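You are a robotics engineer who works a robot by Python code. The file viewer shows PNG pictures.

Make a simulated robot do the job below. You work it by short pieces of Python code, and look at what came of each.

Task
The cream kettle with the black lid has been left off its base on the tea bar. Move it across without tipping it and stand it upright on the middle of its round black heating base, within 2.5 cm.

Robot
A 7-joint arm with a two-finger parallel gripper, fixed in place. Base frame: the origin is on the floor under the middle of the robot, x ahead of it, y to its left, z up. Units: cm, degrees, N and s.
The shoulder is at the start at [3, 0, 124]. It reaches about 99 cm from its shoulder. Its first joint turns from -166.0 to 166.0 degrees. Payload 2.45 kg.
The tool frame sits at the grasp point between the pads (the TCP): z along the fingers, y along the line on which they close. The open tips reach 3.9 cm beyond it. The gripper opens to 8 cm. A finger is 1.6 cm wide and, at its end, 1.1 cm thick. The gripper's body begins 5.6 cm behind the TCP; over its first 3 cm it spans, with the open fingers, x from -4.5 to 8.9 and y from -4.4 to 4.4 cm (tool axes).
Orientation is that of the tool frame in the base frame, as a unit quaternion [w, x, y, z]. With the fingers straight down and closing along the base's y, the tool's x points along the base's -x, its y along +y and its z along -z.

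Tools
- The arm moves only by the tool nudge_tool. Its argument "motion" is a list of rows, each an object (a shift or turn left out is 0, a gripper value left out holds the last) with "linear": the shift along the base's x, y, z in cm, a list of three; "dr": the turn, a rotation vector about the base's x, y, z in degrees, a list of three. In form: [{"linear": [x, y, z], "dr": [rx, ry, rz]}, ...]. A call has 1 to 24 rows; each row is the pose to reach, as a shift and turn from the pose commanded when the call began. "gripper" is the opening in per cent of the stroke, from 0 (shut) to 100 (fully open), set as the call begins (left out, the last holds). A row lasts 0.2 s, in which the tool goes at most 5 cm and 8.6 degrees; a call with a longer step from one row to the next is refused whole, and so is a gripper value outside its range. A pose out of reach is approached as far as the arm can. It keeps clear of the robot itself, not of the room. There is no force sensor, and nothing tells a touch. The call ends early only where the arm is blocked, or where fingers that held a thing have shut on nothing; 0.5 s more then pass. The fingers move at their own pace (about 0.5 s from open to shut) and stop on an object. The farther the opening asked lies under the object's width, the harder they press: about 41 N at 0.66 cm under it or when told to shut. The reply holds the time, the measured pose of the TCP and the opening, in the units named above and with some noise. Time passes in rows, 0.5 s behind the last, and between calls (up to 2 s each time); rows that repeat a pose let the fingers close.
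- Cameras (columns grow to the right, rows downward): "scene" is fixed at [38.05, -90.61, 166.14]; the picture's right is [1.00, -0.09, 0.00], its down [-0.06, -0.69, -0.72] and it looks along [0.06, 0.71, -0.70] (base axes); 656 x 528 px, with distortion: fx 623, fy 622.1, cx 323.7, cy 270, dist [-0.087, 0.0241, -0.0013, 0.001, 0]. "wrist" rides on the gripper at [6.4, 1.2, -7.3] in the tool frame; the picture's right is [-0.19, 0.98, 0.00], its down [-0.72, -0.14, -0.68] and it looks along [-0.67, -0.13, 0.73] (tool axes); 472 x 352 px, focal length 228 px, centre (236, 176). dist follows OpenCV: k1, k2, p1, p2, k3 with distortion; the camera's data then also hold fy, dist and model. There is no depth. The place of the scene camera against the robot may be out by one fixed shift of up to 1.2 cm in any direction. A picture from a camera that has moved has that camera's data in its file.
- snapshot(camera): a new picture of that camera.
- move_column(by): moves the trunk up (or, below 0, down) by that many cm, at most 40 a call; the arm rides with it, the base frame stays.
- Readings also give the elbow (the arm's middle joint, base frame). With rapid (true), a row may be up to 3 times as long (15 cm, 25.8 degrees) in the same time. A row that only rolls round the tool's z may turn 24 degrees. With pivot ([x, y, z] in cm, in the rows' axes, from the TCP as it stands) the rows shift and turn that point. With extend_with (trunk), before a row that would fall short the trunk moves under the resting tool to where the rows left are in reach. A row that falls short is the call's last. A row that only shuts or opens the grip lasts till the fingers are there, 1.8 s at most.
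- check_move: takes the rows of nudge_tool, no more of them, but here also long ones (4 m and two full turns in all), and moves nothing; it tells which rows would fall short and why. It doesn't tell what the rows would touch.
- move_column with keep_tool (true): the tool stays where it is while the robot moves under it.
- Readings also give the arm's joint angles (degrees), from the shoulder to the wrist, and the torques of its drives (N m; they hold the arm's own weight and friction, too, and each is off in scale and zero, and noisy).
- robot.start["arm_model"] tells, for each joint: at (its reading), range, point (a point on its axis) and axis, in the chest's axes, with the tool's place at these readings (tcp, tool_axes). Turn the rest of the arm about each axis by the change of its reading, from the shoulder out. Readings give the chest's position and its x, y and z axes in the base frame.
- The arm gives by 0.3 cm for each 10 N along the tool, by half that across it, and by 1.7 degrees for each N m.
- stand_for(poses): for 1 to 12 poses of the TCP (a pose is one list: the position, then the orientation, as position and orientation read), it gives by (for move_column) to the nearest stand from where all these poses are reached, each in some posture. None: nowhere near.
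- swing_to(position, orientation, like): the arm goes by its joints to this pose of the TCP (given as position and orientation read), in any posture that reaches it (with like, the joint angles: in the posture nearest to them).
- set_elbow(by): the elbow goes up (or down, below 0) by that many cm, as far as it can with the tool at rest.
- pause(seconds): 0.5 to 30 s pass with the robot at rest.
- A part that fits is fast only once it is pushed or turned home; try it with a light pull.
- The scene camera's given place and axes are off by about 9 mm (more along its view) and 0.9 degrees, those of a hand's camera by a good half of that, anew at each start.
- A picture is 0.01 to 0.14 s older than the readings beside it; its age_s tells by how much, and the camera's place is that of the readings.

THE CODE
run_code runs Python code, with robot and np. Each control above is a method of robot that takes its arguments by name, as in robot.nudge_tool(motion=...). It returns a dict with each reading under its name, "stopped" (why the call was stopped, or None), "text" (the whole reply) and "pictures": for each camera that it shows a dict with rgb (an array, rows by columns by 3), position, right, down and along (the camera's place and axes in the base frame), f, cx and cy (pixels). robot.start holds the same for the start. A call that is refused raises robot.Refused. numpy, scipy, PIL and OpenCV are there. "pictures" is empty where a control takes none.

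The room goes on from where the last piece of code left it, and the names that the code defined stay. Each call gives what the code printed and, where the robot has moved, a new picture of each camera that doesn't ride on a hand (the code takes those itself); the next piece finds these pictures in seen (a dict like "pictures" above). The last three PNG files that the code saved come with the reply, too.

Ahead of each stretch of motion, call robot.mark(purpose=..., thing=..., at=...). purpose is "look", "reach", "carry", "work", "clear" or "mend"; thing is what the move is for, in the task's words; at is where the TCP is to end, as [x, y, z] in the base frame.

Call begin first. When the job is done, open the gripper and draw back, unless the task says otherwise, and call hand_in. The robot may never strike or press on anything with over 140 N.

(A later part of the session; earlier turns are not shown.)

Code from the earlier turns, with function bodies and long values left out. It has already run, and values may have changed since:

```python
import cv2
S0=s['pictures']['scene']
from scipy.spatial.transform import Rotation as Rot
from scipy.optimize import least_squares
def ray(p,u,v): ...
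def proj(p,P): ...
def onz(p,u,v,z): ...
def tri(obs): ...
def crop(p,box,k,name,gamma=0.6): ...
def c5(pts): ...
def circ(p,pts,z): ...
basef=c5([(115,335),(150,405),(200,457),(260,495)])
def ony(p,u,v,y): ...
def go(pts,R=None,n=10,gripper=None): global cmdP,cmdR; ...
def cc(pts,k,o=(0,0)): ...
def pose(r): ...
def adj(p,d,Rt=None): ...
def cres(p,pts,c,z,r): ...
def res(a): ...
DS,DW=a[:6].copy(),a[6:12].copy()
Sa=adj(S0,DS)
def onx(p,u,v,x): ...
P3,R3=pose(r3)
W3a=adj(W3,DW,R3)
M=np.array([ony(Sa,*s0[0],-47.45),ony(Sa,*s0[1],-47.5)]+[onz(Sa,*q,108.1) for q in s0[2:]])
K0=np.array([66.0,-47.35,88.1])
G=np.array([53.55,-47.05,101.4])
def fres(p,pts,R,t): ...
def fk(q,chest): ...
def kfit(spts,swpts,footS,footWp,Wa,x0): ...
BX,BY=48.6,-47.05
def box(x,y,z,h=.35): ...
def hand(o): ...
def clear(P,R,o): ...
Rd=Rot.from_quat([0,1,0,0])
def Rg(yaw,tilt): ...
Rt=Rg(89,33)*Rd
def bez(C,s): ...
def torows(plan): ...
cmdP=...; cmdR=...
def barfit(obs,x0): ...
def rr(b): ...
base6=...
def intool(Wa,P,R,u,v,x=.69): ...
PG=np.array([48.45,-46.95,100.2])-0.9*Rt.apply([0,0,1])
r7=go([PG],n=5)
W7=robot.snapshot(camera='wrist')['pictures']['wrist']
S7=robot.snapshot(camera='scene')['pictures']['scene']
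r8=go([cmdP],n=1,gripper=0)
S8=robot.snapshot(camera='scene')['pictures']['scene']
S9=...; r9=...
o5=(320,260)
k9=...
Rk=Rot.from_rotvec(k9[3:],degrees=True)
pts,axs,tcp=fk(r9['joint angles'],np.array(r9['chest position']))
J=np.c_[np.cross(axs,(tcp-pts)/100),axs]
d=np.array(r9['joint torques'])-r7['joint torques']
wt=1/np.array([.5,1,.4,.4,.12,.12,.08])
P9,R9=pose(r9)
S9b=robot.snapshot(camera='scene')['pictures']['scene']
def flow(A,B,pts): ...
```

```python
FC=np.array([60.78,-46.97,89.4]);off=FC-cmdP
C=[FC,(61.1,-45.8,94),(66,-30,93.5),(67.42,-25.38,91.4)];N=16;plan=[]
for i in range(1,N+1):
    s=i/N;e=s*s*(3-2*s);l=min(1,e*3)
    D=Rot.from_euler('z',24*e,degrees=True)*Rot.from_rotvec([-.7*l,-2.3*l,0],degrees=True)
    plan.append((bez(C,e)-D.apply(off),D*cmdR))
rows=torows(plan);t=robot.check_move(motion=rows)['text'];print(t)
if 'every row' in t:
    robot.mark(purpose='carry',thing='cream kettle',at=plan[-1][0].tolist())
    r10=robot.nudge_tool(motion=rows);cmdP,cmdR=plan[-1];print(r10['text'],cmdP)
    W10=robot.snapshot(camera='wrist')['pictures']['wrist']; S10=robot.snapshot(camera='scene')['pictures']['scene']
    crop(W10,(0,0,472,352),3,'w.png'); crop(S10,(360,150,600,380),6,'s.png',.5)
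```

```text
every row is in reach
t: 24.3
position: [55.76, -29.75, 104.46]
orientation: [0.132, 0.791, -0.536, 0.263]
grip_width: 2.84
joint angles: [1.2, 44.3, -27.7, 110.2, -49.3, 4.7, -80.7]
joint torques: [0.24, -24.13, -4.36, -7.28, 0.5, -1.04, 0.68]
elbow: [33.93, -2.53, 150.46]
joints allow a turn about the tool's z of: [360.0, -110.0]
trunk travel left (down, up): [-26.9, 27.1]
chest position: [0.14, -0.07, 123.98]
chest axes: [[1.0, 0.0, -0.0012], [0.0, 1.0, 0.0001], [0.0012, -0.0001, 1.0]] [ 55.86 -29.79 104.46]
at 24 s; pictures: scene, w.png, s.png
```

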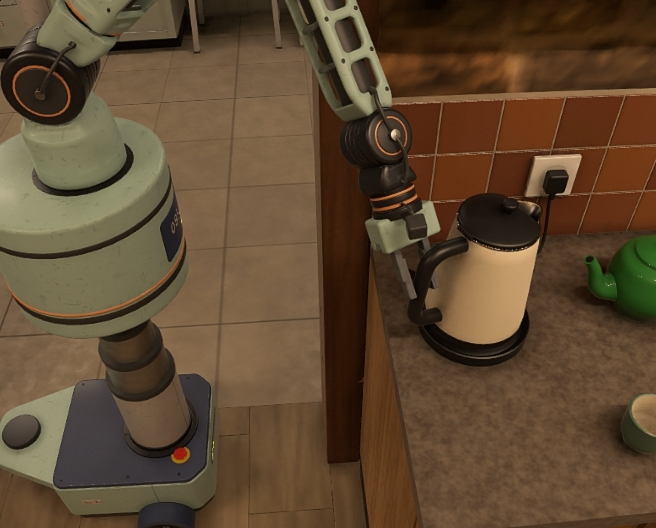

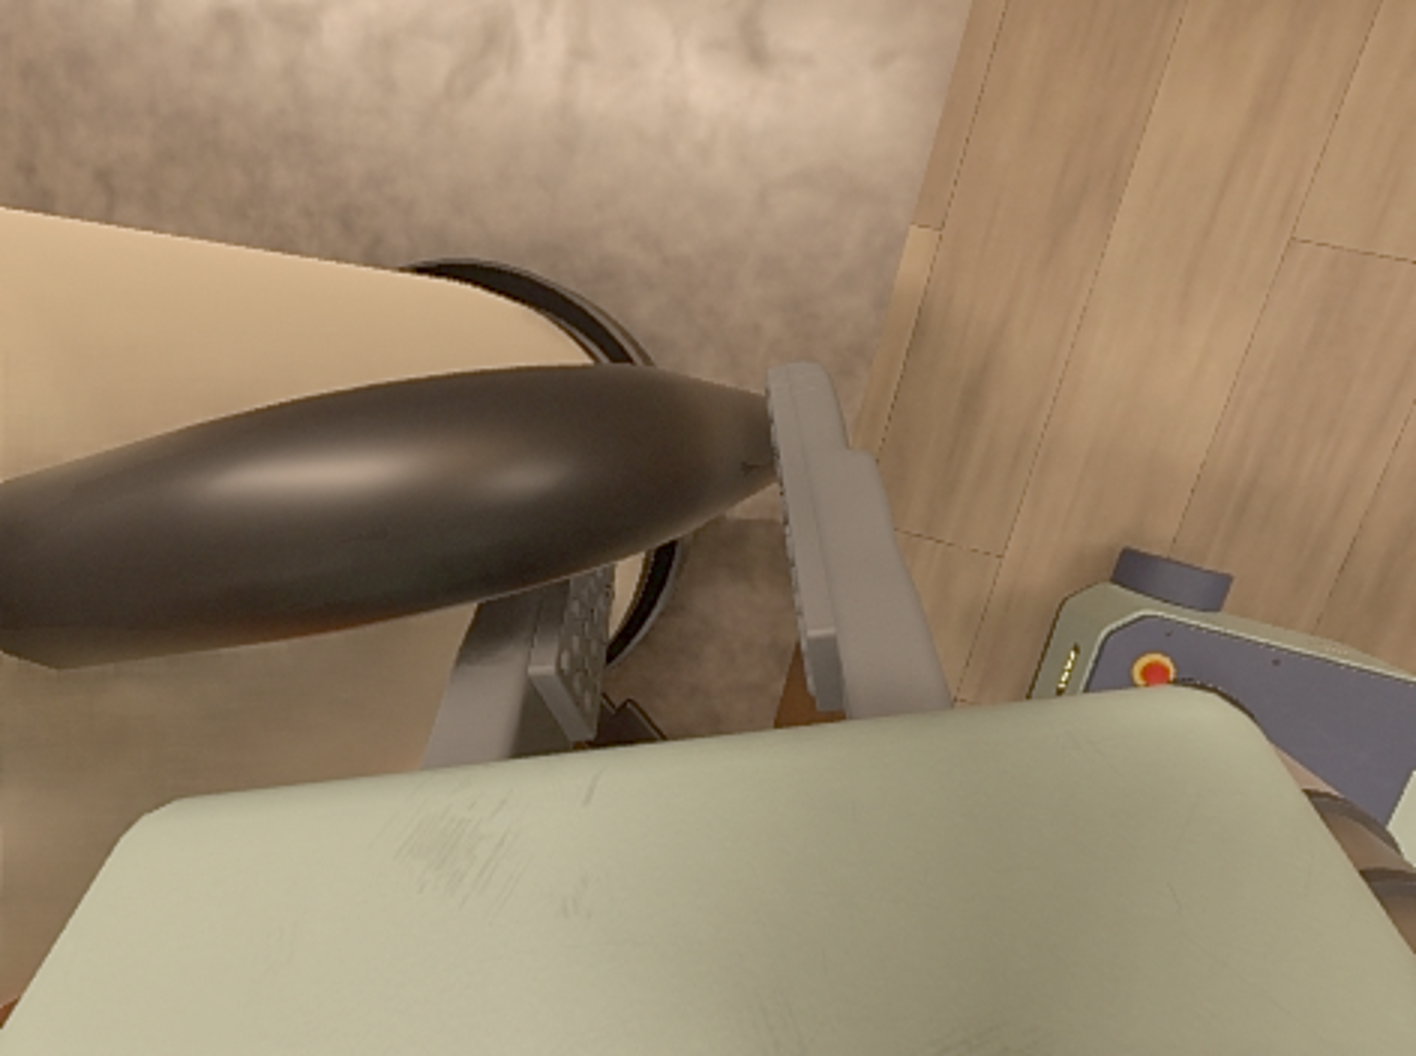

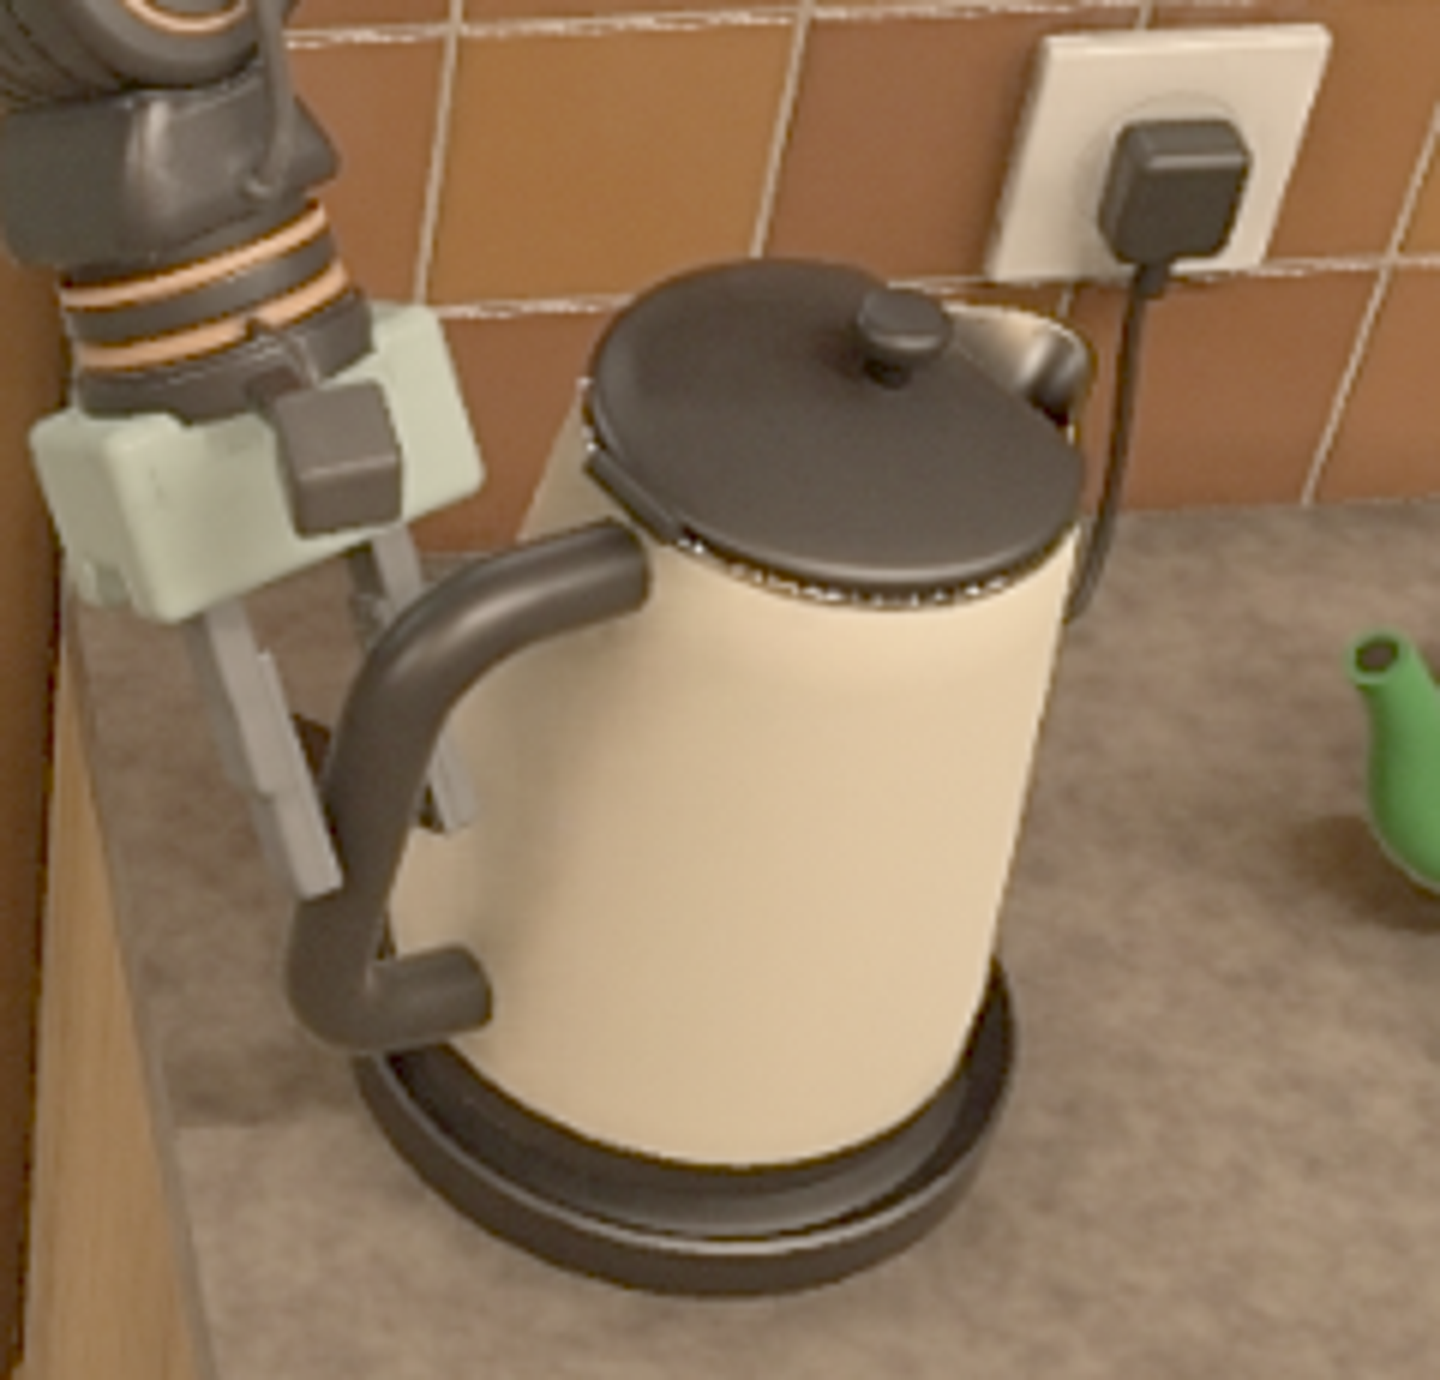

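```python
P10,R10=pose(r10);W10a=adj(W10,DW,R10);P7,R7=pose(r7);W7a=adj(W7,DW,R7);o6=(360,150)
cream0=c5([(258,905),(290,975),(345,1040),(410,1090),(490,1124),(580,1136),(660,1122),(730,1088)])
zr=least_squares(lambda b:cres(Sa,cream0,K0[:2],b[0],b[1]),[89,7.6]).x
rim0=c5([(500,622),(580,670),(660,695),(740,700),(820,685),(600,285),(520,310),(450,370)])
zr2=least_squares(lambda b:cres(Sa,rim0,K0[:2],b[0],b[1]),[107,6]).x
rw=np.mean(cres(W7a,cc([(285,182),(330,205),(375,248),(383,415)],2),[60.85,-47.14],zr[0],0));print(zr,zr2,rw)
def cr(p,pts,R,t,z,rad):
    c=R.apply(np.r_[K0[:2],z]-G)+G+t;n=R.apply([0,0,1]);o=[]
    for u,v in pts:
        d=ray(p,u,v);X=p['position']+d*((c-p['position'])@n)/(d@n);o.append((np.linalg.norm(X-c)-rad)/.12)
    return o
MM=np.array([M[0],ony(Sa,*c5([(278,860)])[0],-47.25),ony(Sa,*c5([(424,555)])[0],-47.25)])
def kfit2(pp,cream,rimp,Wa,wp,x0):
    def rr(b):
        R=Rot.from_rotvec(b[3:],degrees=True);t=b[:3]
        return np.r_[((proj(Sa,R.apply(MM-G)+G+t)-pp)/[[.7],[2],[2]]).ravel(),cr(Sa,cream,R,t,*zr),cr(Sa,rimp,R,t,*zr2),cr(Wa,wp,R,t,zr[0],rw)]
    g=least_squares(rr,x0);R=Rot.from_rotvec(g.x[3:],degrees=True)
    print(g.x,'res',np.abs(g.fun).max().round(2),'foot',R.apply(K0-G)+G+g.x[:3],'bar',G+g.x[:3],'axis',R.apply([0,0,1])*57.3);return g.x
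k10=kfit2(cc([(905,318),(487,985),(640,565)],6,o6),cc([(450,1045),(500,1090),(570,1135),(650,1158),(740,1167),(830,1152),(900,1120),(945,1080)],6,o6),
 cc([(720,570),(790,598),(870,612),(950,607),(1020,585),(770,258),(690,272),(625,315)],6,o6),W10a,cc([(510,300),(560,330),(595,358),(643,560),(625,615)],3),[2.5,17,3.3,0,0,24])
bw=cc([(410,266),(460,257),(520,272),(580,300),(630,338),(652,365),(688,545),(672,595),(640,640),(610,668)],3)
print('base (wrist)',least_squares(lambda c:cres(W10a,bw,c,90.0,8.95),[67,-25]).x)
near=cc([(365,1060),(420,1125),(500,1190),(600,1235),(720,1252),(830,1232),(920,1180),(985,1105)],6,o6)
print('base (scene, whole rim)',circ(Sa,base6+near,90.0),'bottom',circ(Sa,basef+cc([(420,1175),(500,1240),(600,1282),(720,1297),(830,1280),(920,1235)],6,o6),88.1))
inn=cc([(152,470),(200,340),(320,240),(450,195),(580,185),(750,212),(900,275),(1030,385),(1100,490),(1117,600)],10,(410,265))
print([(z,circ(Sa,inn,z)) for z in (89,89.5,90)])
```

```text
[89.48  7.76] [107.58   6.18] 7.726491135696174
[ 2.87 16.51  2.74  1.54  2.51 26.93] res 2.94 foot [ 67.   -24.96  90.4 ] bar [ 56.42 -30.54 104.14] axis [ 2.77 -0.91 57.23]
base (wrist) [ 67.22 -24.82]
base (scene, whole rim) (array([ 67.33, -25.34,   8.89]), np.float64(0.39)) bottom (array([ 67.29, -25.55,   8.8 ]), np.float64(0.04))
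[(89, (array([ 67.56, -25.16,   7.94]), np.float64(0.06))), (89.5, (array([ 67.37, -25.58,   7.89]), np.float64(0.06))), (90, (array([ 67.19, -25.99,   7.84]), np.float64(0.06)))]
at 24 s; pictures: none, as the robot has not moved
```

```python
W10b=dict(W10a);W10b['position']=W10a['position']+[.11,-.6,0]
k10=kfit2(cc([(905,318),(487,985),(640,565)],6,o6),cc([(450,1045),(500,1090),(570,1135),(650,1158),(740,1167),(830,1152),(900,1120),(945,1080)],6,o6),
 cc([(720,570),(790,598),(870,612),(950,607),(1020,585),(770,258),(690,272),(625,315)],6,o6),W10b,cc([(510,300),(560,330),(595,358),(643,560),(625,615)],3),k10)
BC=np.array([67.35,-25.42,89.3]);Rk=Rot.from_rotvec(k10[3:],degrees=True)
d1=BC-(Rk.apply(K0-G)+G+k10[:3]);d2=BC+Rot.from_euler('z',k10[5],degrees=True).apply(G-K0)-(G+k10[:3]);print(d1,d2)
assert np.abs(d1[:2]).max()<1 and np.abs(d2[:2]).max()<1.2 and -2.9<d2[2]<-1.2
end=cmdP+d2;end[2]=min(end[2],102.45)
robot.mark(purpose='carry',thing='cream kettle',at=end.tolist())
r11=go([cmdP+[d1[0]+.2,d1[1],-.9],end],Rot.from_rotvec(.6*(Rg(113,33)*cmdR.inv()).as_rotvec())*cmdR,n=6)
W11=robot.snapshot(camera='wrist')['pictures']['wrist']; S11=robot.snapshot(camera='scene')['pictures']['scene']
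crop(W11,(0,0,472,352),3,'w.png'); crop(S11,(360,150,600,380),6,'s.png',.5)
```

```text
[ 2.64 16.09  3.19  1.64  2.05 26.32] res 1.76 foot [ 66.93 -25.45  90.94] bar [ 56.19 -30.96 104.59] axis [ 2.35 -1.12 57.24]
[ 0.42  0.03 -1.64] [-0.13  0.29 -1.99]
t: 25.9
position: [55.61, -29.64, 102.88]
orientation: [0.138, 0.795, -0.536, 0.25]
grip_width: 2.62
joint angles: [1.5, 46.2, -27.0, 109.4, -49.2, 5.5, -80.6]
joint torques: [-0.72, -19.57, -1.85, -4.22, 0.29, -0.86, 0.38]
elbow: [34.56, -2.65, 149.61]
joints allow a turn about the tool's z of: [360.0, -110.0]
trunk travel left (down, up): [-26.9, 27.1]
chest position: [-0.02, 0.05, 124.08]
chest axes: [[1.0, 0.0, -0.0006], [0.0, 1.0, 0.0002], [0.0006, -0.0002, 1.0]]
at 26 s; pictures: scene, w.png, s.png
```

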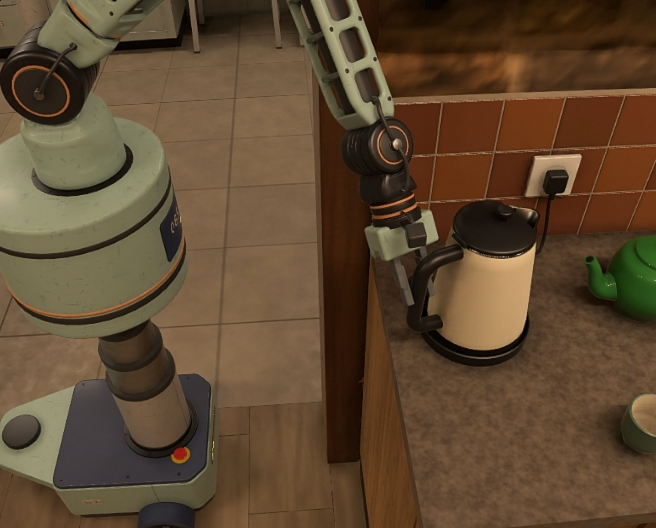

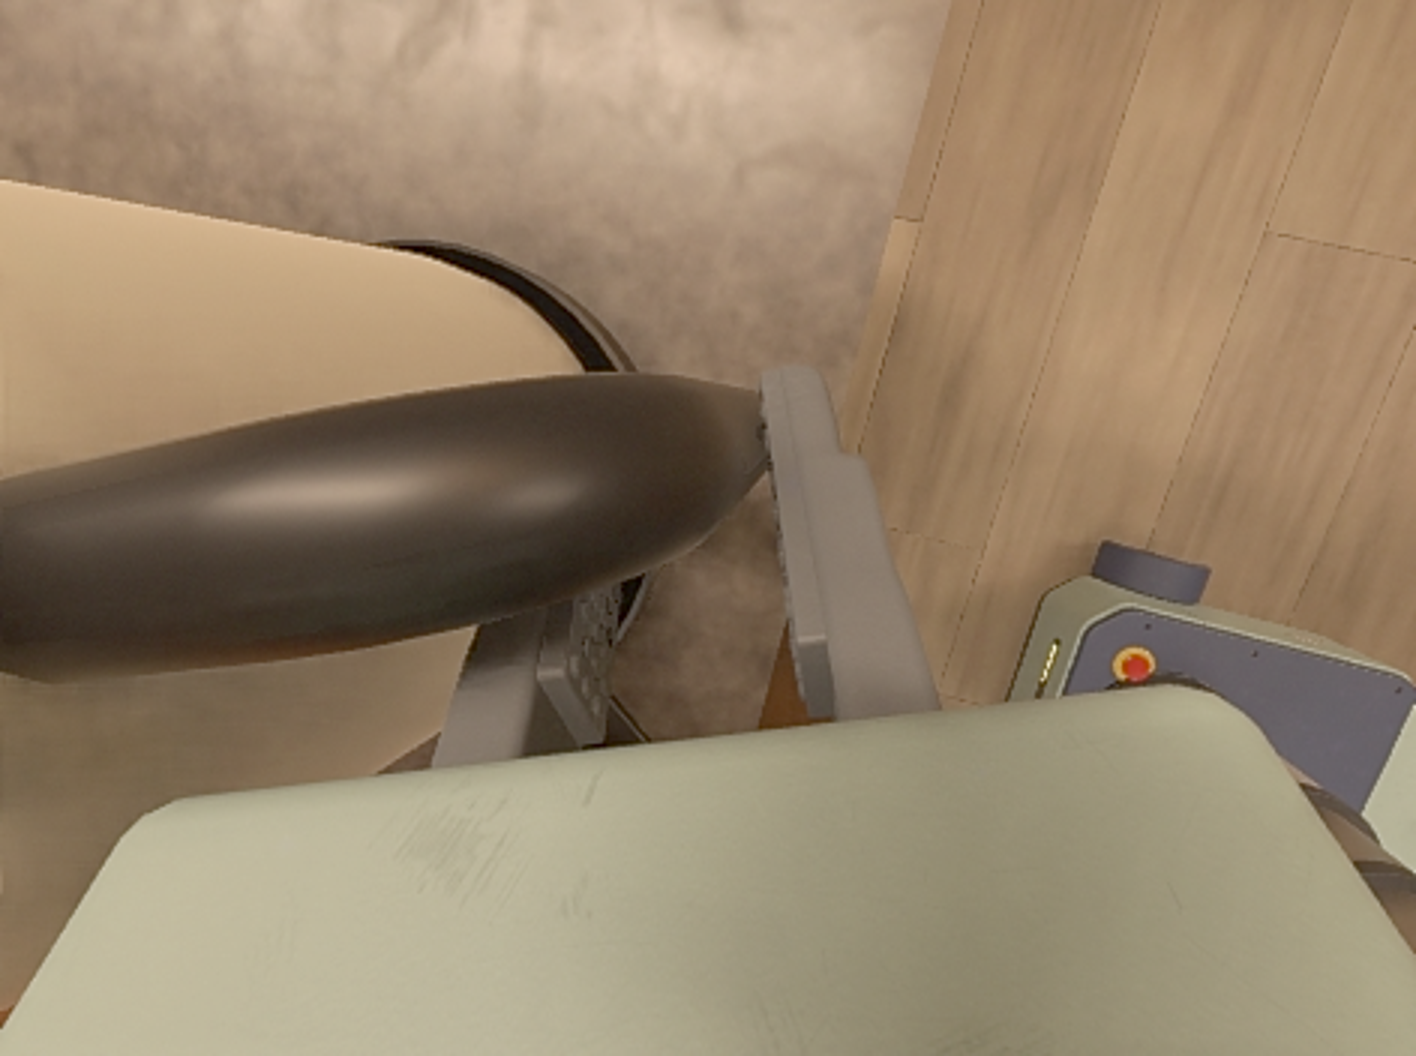

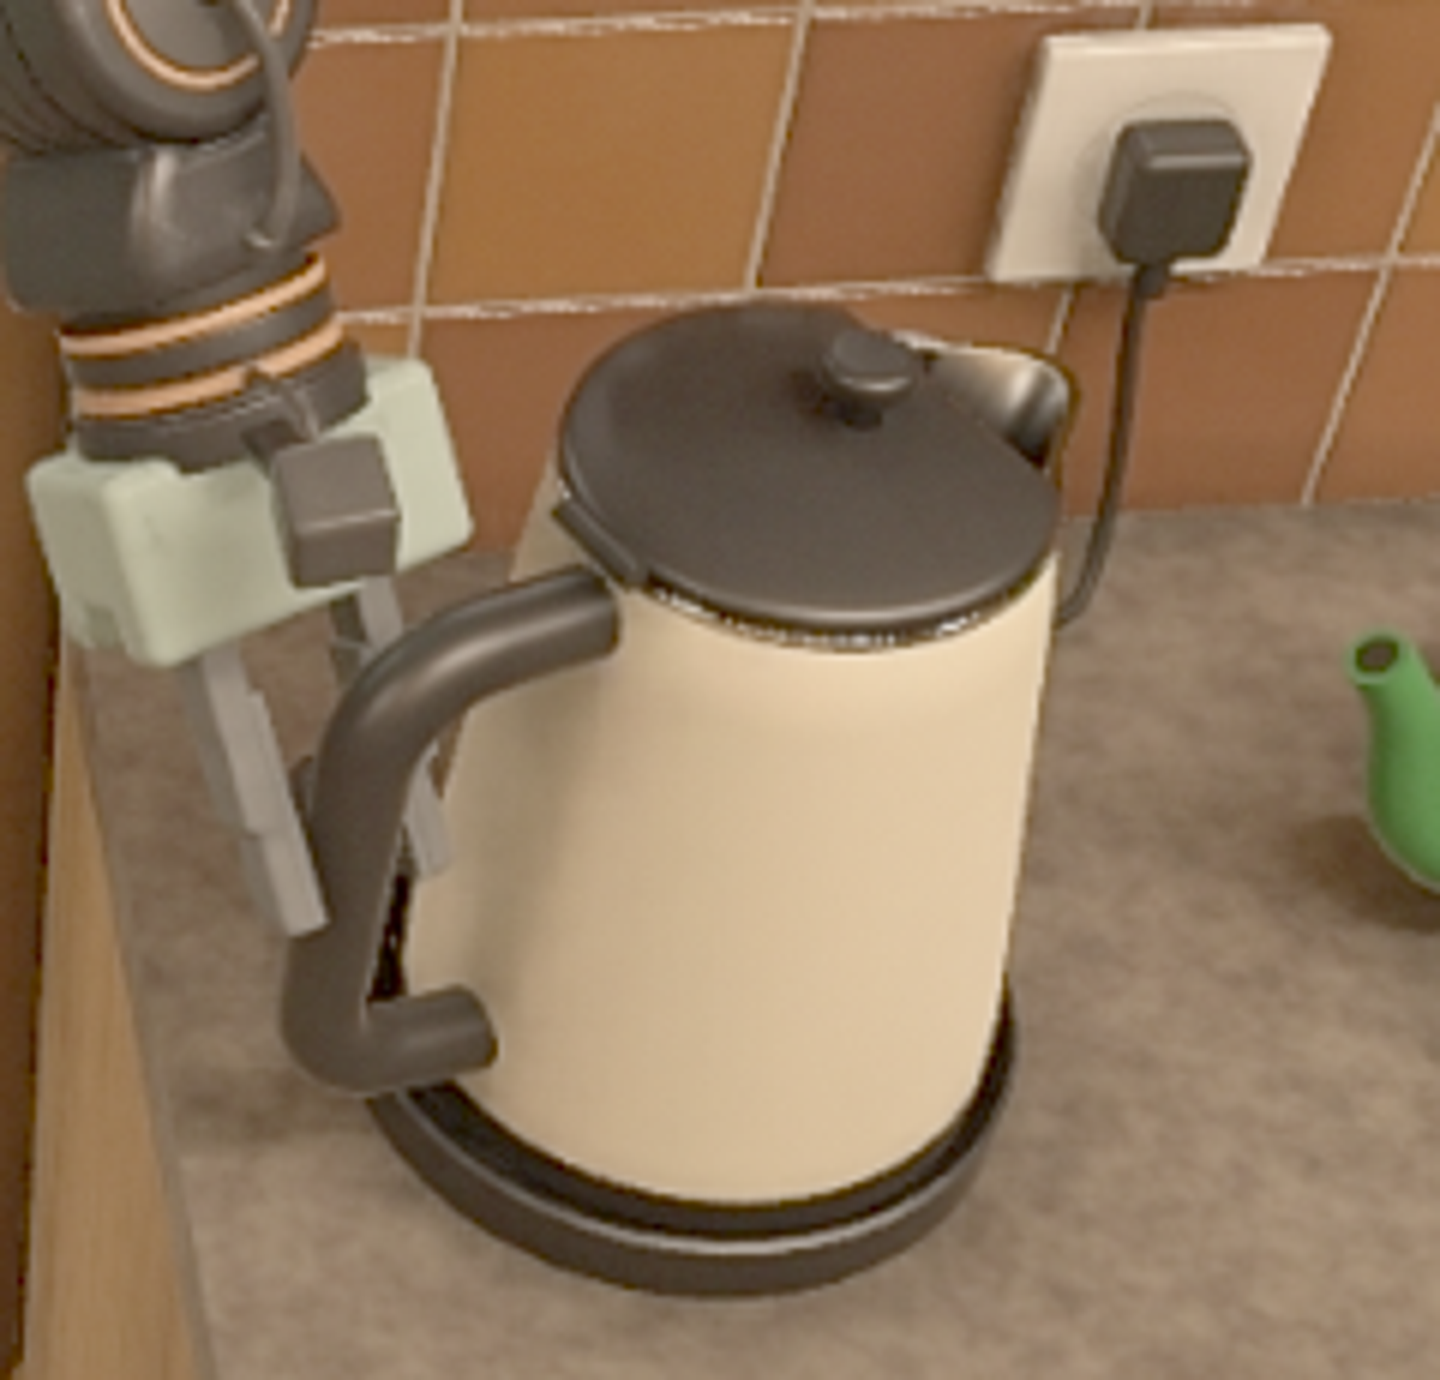

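```python
b=np.array([-.39,.92,0]);st=cmdP.copy()
pts=[st+6*b+[0,0,1],st+7*b+[-1,0,3],st+5*b+[-9,-1,6]]
Z=Rot.from_euler('z',-26,degrees=True);bar=np.array([55.85,-30.15,1.5])
cl_=np.array([clear(Z.apply(bez([st]+pts,s)-bar)+[BX,BY,0],Z*cmdR*Rd,4.45) for s in np.linspace(0,1,15)]);print(cl_.min(0))
assert cl_.min()>.4
robot.mark(purpose='clear',thing='cream kettle',at=pts[-1].tolist())
r=go([cmdP],n=1,gripper=56)
S12=robot.snapshot(camera='scene')['pictures']['scene']
if r['grip_width']>4.1:
    r13=go(pts,n=9)
    W13=robot.snapshot(camera='wrist')['pictures']['wrist']; S13=robot.snapshot(camera='scene')['pictures']['scene']
    print(flow(S12,S13,cc([(870,375),(490,1030),(620,620)],6,o6)))
    crop(W13,(0,0,472,352),3,'w.png'); crop(S13,(360,150,600,380),6,'s.png',.5)
```

```text
[0.79 1.22 0.77 1.45]
t: 27.6
position: [55.59, -29.54, 102.61]
orientation: [0.147, 0.796, -0.534, 0.245]
grip_width: 4.49
joint angles: [1.6, 46.7, -26.5, 108.9, -49.5, 6.7, -80.6]
joint torques: [-0.71, -17.68, -2.41, -3.58, -0.02, 0.15, 0.1]
elbow: [34.97, -2.45, 149.42]
joints allow a turn about the tool's z of: [360.0, -110.0]
trunk travel left (down, up): [-26.9, 27.1]
chest position: [-0.05, 0.09, 124.07]
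chest axes: [[1.0, 0.0, -0.0004], [0.0, 1.0, -0.0001], [0.0004, 0.0001, 1.0]]
t: 29.9
position: [51.4, -26.28, 104.35]
orientation: [0.146, 0.794, -0.537, 0.245]
grip_width: 4.49
joint angles: [-8.3, 43.3, -35.5, 118.7, -49.9, 1.9, -76.7]
joint torques: [-0.44, -15.83, -2.98, -3.18, -0.05, 0.29, 0.1]
elbow: [33.27, 2.21, 151.38]
joints allow a turn about the tool's z of: [360.0, -130.0]
trunk travel left (down, up): [-26.9, 27.1]
chest position: [-0.07, 0.06, 124.07]
chest axes: [[1.0, 0.0004, 0.0002], [-0.0004, 1.0, 0.0001], [-0.0002, -0.0001, 1.0]]
stopped in row 6: the arm was blocked; the commanded pose is now the measured one
[[ 0.   -0.  ]
 [-0.02 -0.01]
 [-0.16 -0.14]]
at 30 s; pictures: scene, w.png, s.png
```

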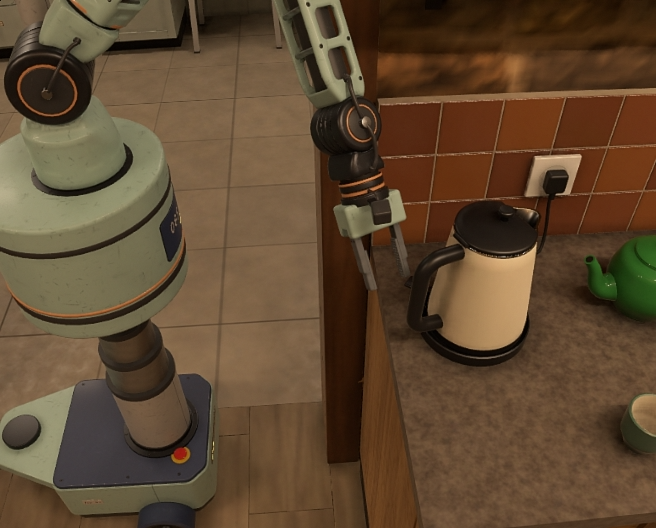

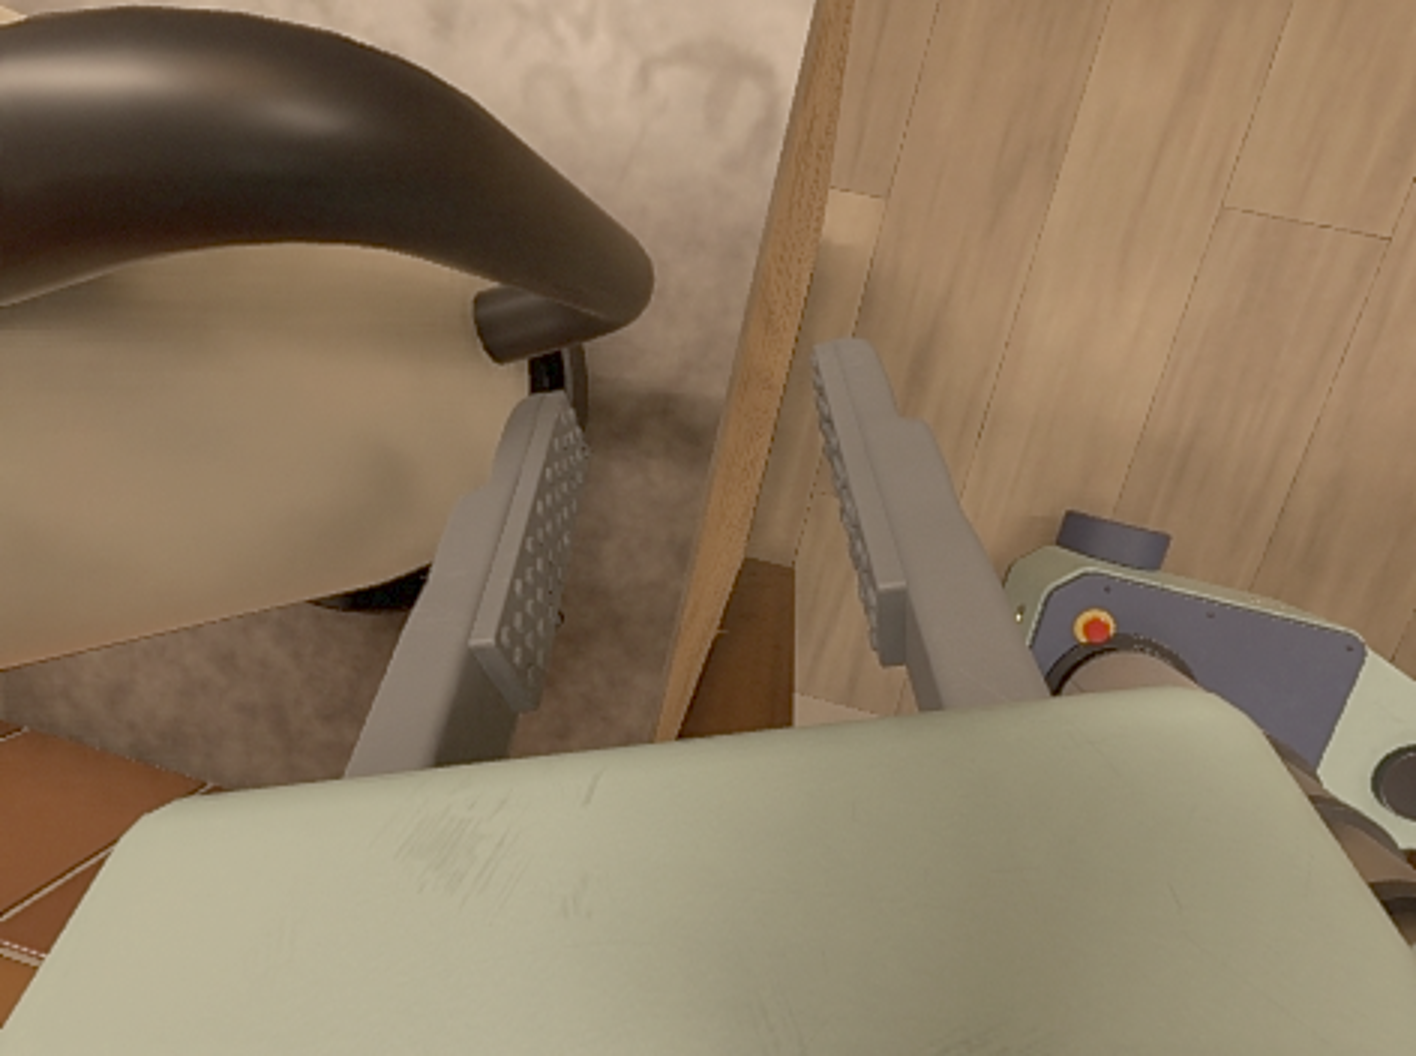

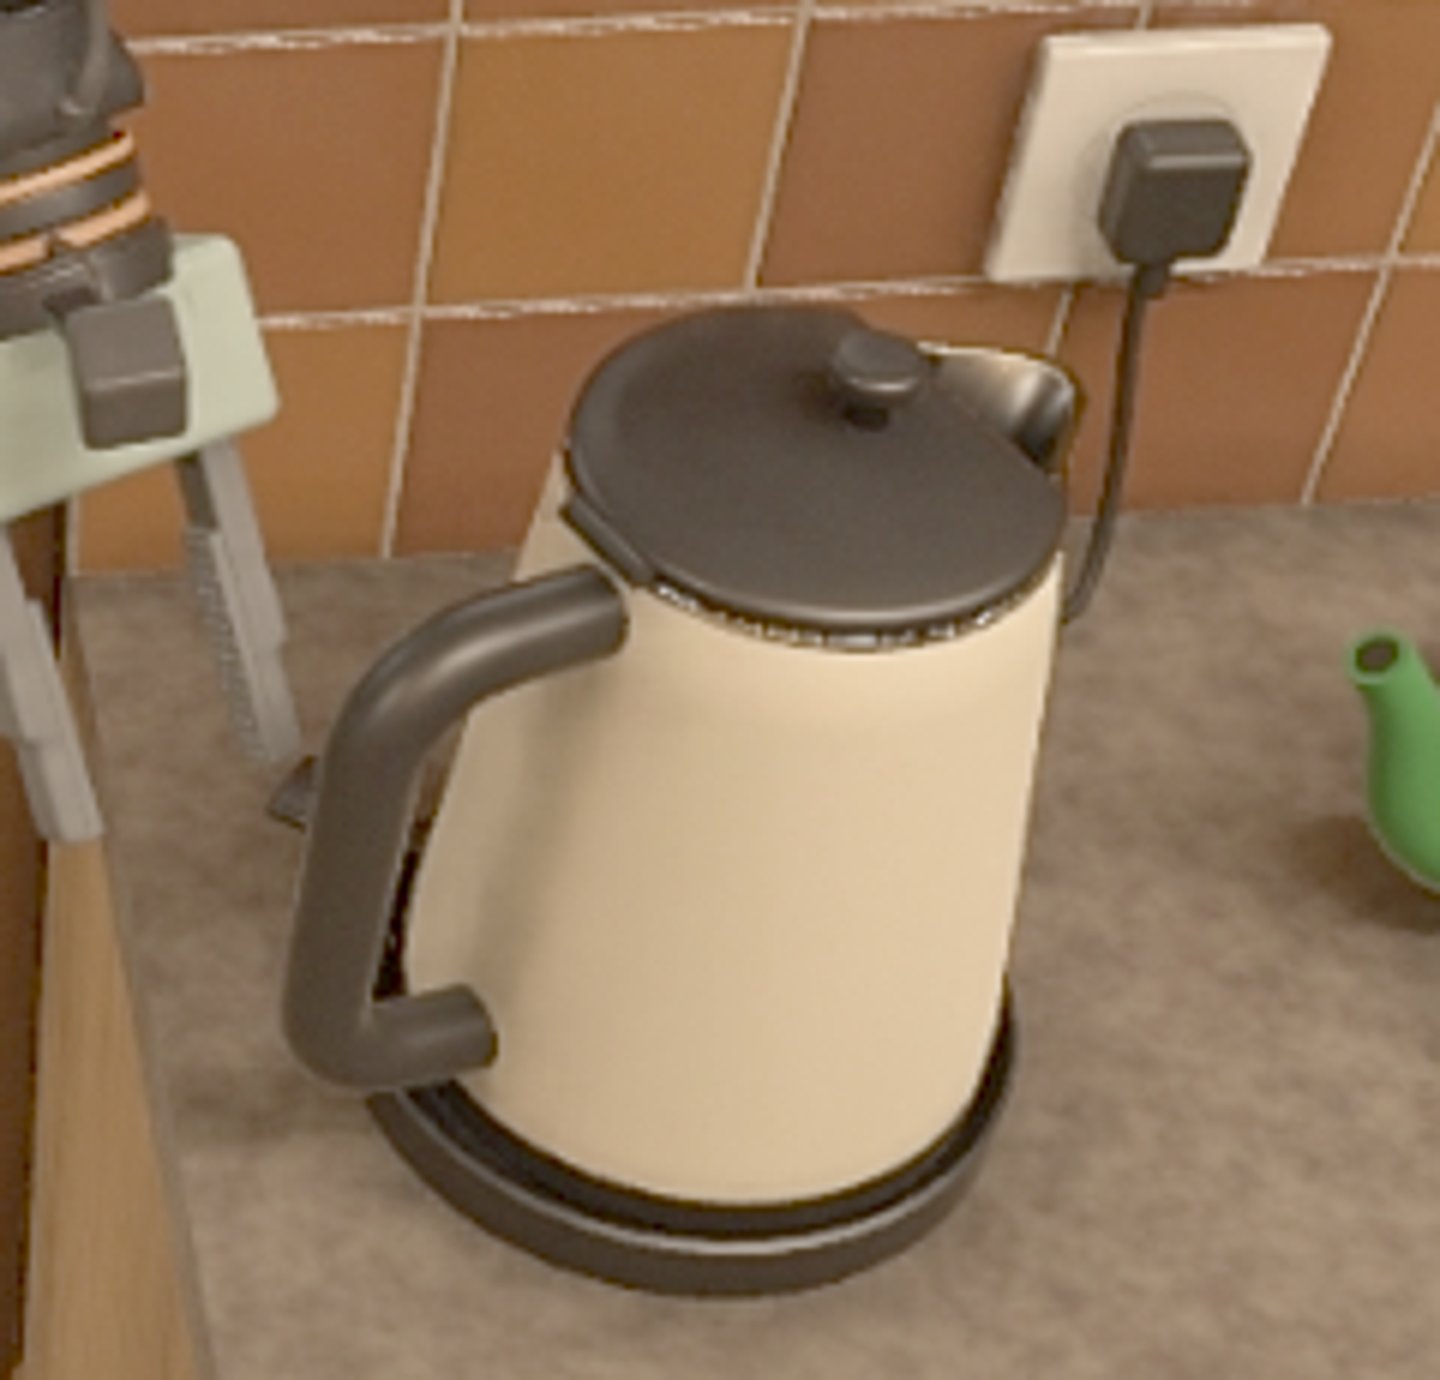

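```python
P13,R13=pose(r13);cmdP=P13.copy();cmdR=R13*Rd.inv()
print('planned rows 5,6',[bez([st]+pts,(i/9)**2*(3-2*i/9)) for i in (5,6)])
jp,axs,tcp=fk(r13['joint angles'],np.array(r13['chest position']));print(jp)
L=np.r_[np.linspace(jp[3],jp[4],10),np.linspace(jp[4],jp[5],20)];print('forearm axis to door frame corner',np.linalg.norm(L[:,:2]-[46,-3],axis=1).min(),onz(Sa,328,462,0))
k13=kfit2(cc([(880,362),(492,1020),(620,608)],6,o6),cc([(455,1080),(510,1130),(580,1172),(660,1197),(745,1205),(835,1190),(905,1157),(960,1105)],6,o6),
 cc([(690,615),(770,642),(850,653),(930,646),(1000,620),(750,301),(670,316),(605,360)],6,o6),None,[],k10)
end=np.array([41,-31,112.]);Re=Rg(105,14)
rv=(Re*cmdR.inv()).as_rotvec()
pl=[(cmdP+(end-cmdP)*s,Rot.from_rotvec(rv*s)*cmdR) for s in np.linspace(0,1,9)]
print(np.array([clear(Z.apply(P-bar)+[BX,BY,0],Z*R*Rd,8) for P,R in pl]))
print(robot.check_move(motion=torows(pl[1:]))['text'])
```

```text
planned rows 5,6 [array([ 51.26, -24.37, 105.22]), array([ 49.34, -24.46, 106.32])]
[[  2.91   0.07 106.78]
 [  2.91   0.07 124.1 ]
 [ 11.16   1.27 132.95]
 [ 33.07   2.15 151.41]
 [ 39.84  -4.14 142.83]
 [ 46.51 -16.28 121.46]
 [ 48.15 -19.75 115.6 ]]
forearm axis to door frame corner 5.952176963831858 [45.13 -1.97  0.  ]
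[ 2.25 16.07  1.88  0.58 -0.29 24.02] res 1.55 foot [ 67.33 -26.04  90.06] bar [ 55.8  -30.98 103.28] axis [-0.16 -0.62 57.3 ]
[[ 1.67  3.06  5.04  4.97]
 [ 1.28  4.55  5.86  6.48]
 [ 1.28  6.02  6.87  8.  ]
 [ 1.88  7.51  8.02  9.53]
 [ 2.99  8.89  9.28 11.07]
 [ 4.36 10.26 10.62 12.61]
 [ 5.86 11.62 12.02 14.16]
 [ 7.43 13.01 13.46 15.73]
 [ 9.03 14.43 14.95 17.3 ]]
every row is in reach
at 30 s; pictures: scene
```

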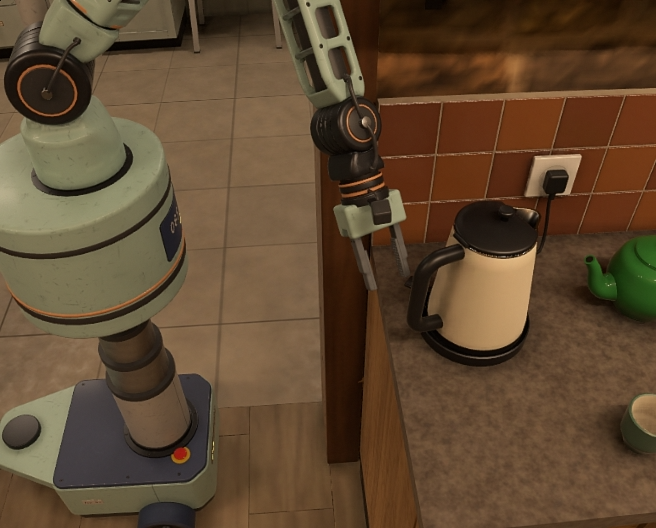

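```python
pts=[cmdP+[-5,-1.3,2],np.array([40,-32,111.])];Re=Rg(105,14);rv=(Re*cmdR.inv()).as_rotvec()
q=np.array(r13['joint angles'],float);ch=np.array(r13['chest position']);prev=cmdP.copy();ds=[];cs=[]
for s in np.linspace(0,1,41):
    P=bez([cmdP]+pts,s);jp,axs,tcp=fk(q,ch)
    L=np.r_[np.linspace(jp[3],jp[4],10),np.linspace(jp[4],jp[5],20)];ds.append(np.hypot(np.maximum(45.1-L[:,0],0),np.maximum(-2-L[:,1],0)).min())
    J=np.c_[np.cross(axs,(tcp-jp)/100),axs].T;q+=np.degrees(np.linalg.pinv(J)@np.r_[(P-prev)/100,rv/40*(s>0)]);prev=P
    cs.append(clear(Z.apply(P-bar)+[BX,BY,0],Z*Rot.from_rotvec(rv*s)*cmdR*Rd,8).min())
print(np.array(ds[::4]),min(cs))
assert min(ds)>=ds[0]-.02 and min(cs)>1.3
robot.mark(purpose='clear',thing='cream kettle',at=pts[-1].tolist())
r14=go(pts,Re,n=8,gripper=100)
S14=robot.snapshot(camera='scene')['pictures']['scene'];W14=robot.snapshot(camera='wrist')['pictures']['wrist']
print('kettle',flow(S13,S14,cc([(880,375),(490,1030)],6,o6)),'teapot, cup, plug',flow(S0,S14,[(590,260),(630,410),(555,182)]))
crop(S14,(360,150,656,470),4,'s.png',.55);crop(W14,(0,0,472,352),2,'w.png')
```

```text
[ 5.64  7.04  9.11 11.33 13.56 15.68 17.64 19.47 21.2  22.87 24.51] 1.4575157823358642
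t: 31.9
position: [39.91, -32.16, 110.8]
orientation: [0.074, 0.788, -0.603, 0.099]
grip_width: 8.0
joint angles: [45.9, 24.9, 10.0, 121.0, -29.7, 26.0, -116.5]
joint torques: [-0.23, -14.08, 1.75, -4.55, 0.0, -0.05, 0.1]
elbow: [17.99, -14.37, 159.21]
joints allow a turn about the tool's z of: [360.0, -90.0]
trunk travel left (down, up): [-26.9, 27.1]
chest position: [-0.07, 0.03, 124.07]
chest axes: [[1.0, 0.0, -0.0001], [0.0, 1.0, 0.0003], [0.0001, -0.0003, 1.0]]
kettle [[ 0.03  0.01]
 [ 0.01 -0.  ]] teapot, cup, plug [[-27.18  24.92]
 [  0.     0.04]
 [  0.03   0.02]]
at 32 s; pictures: scene, s.png, w.png
```

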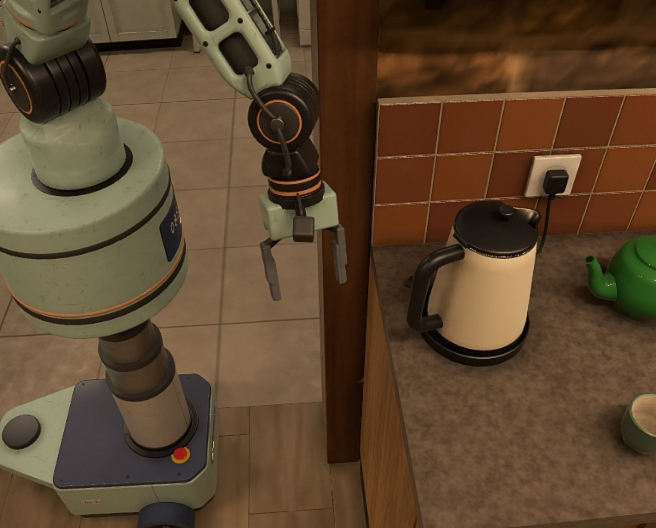

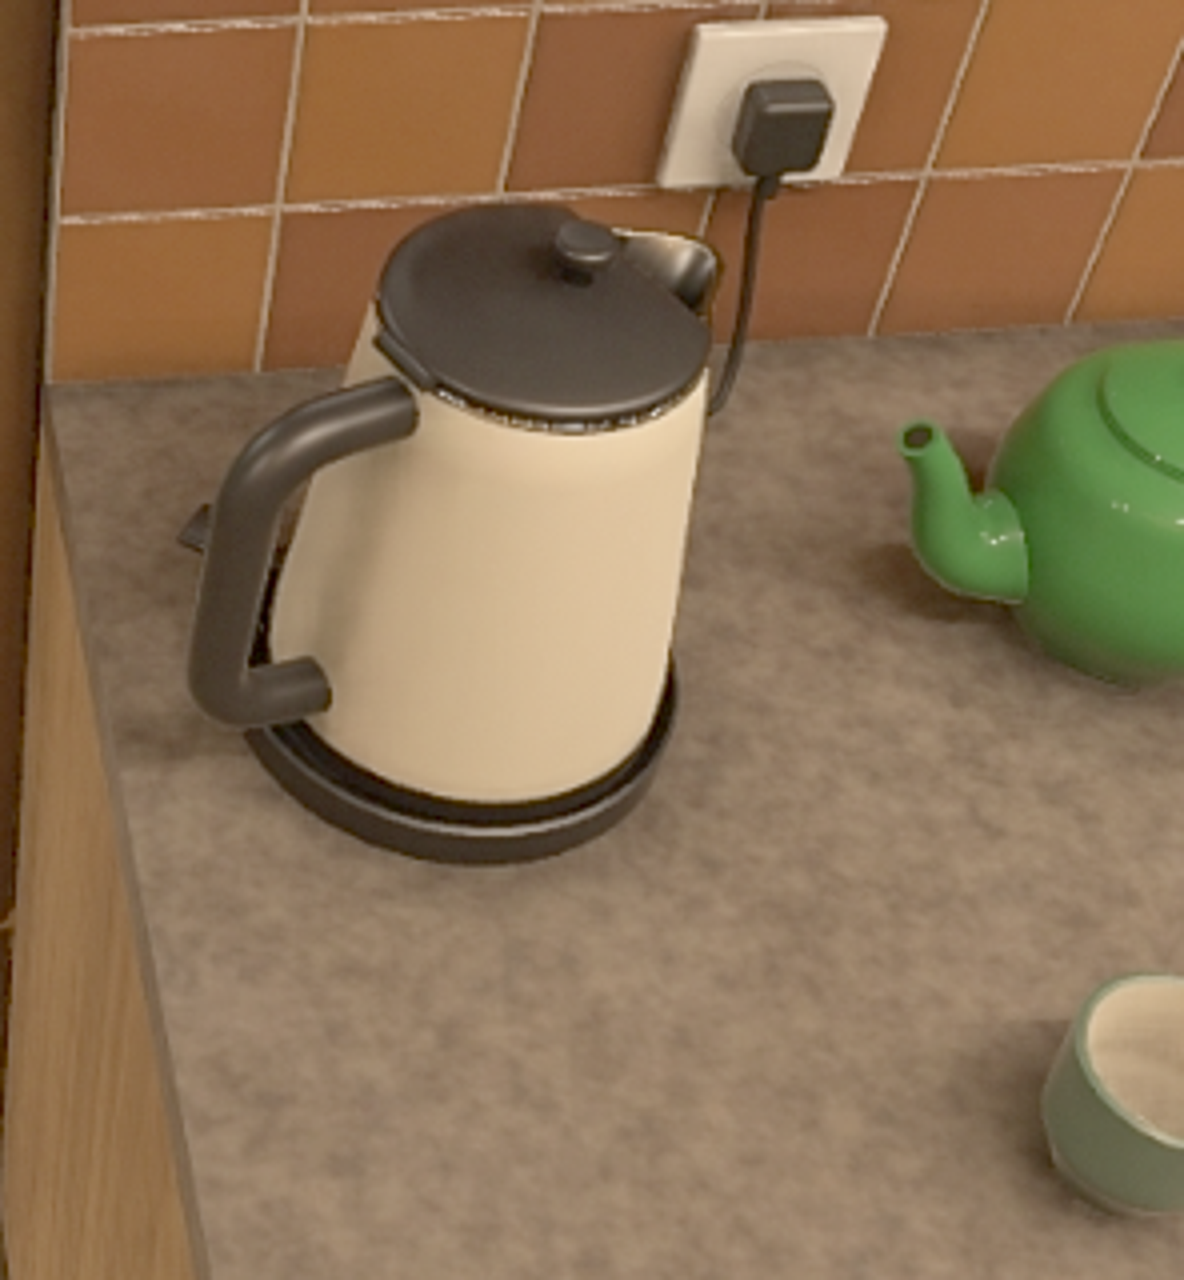

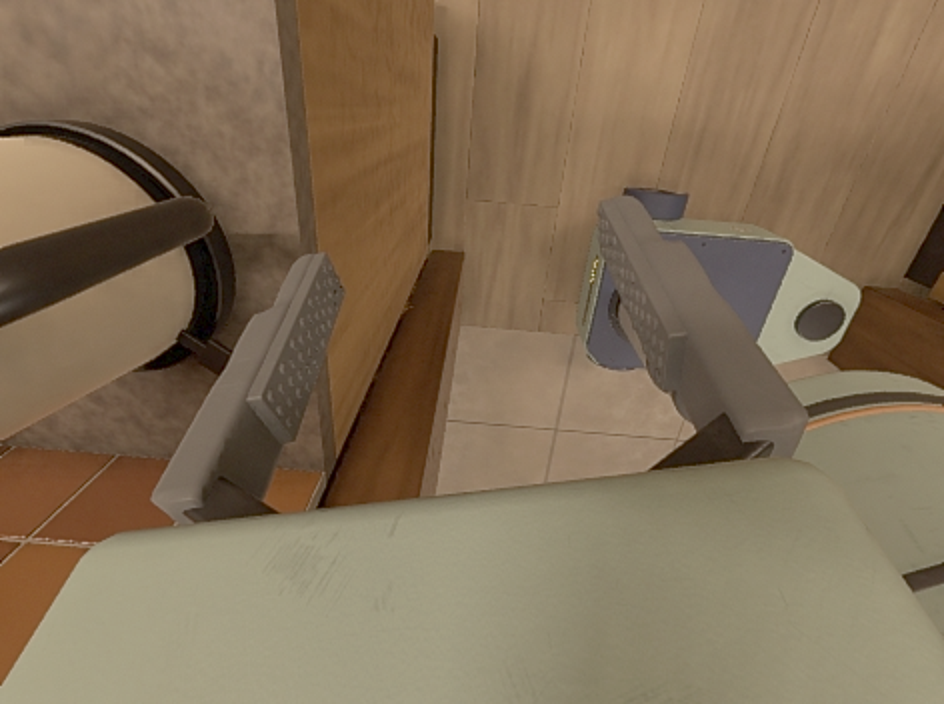

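Request:
hand_in()

```text
Handed in.
```

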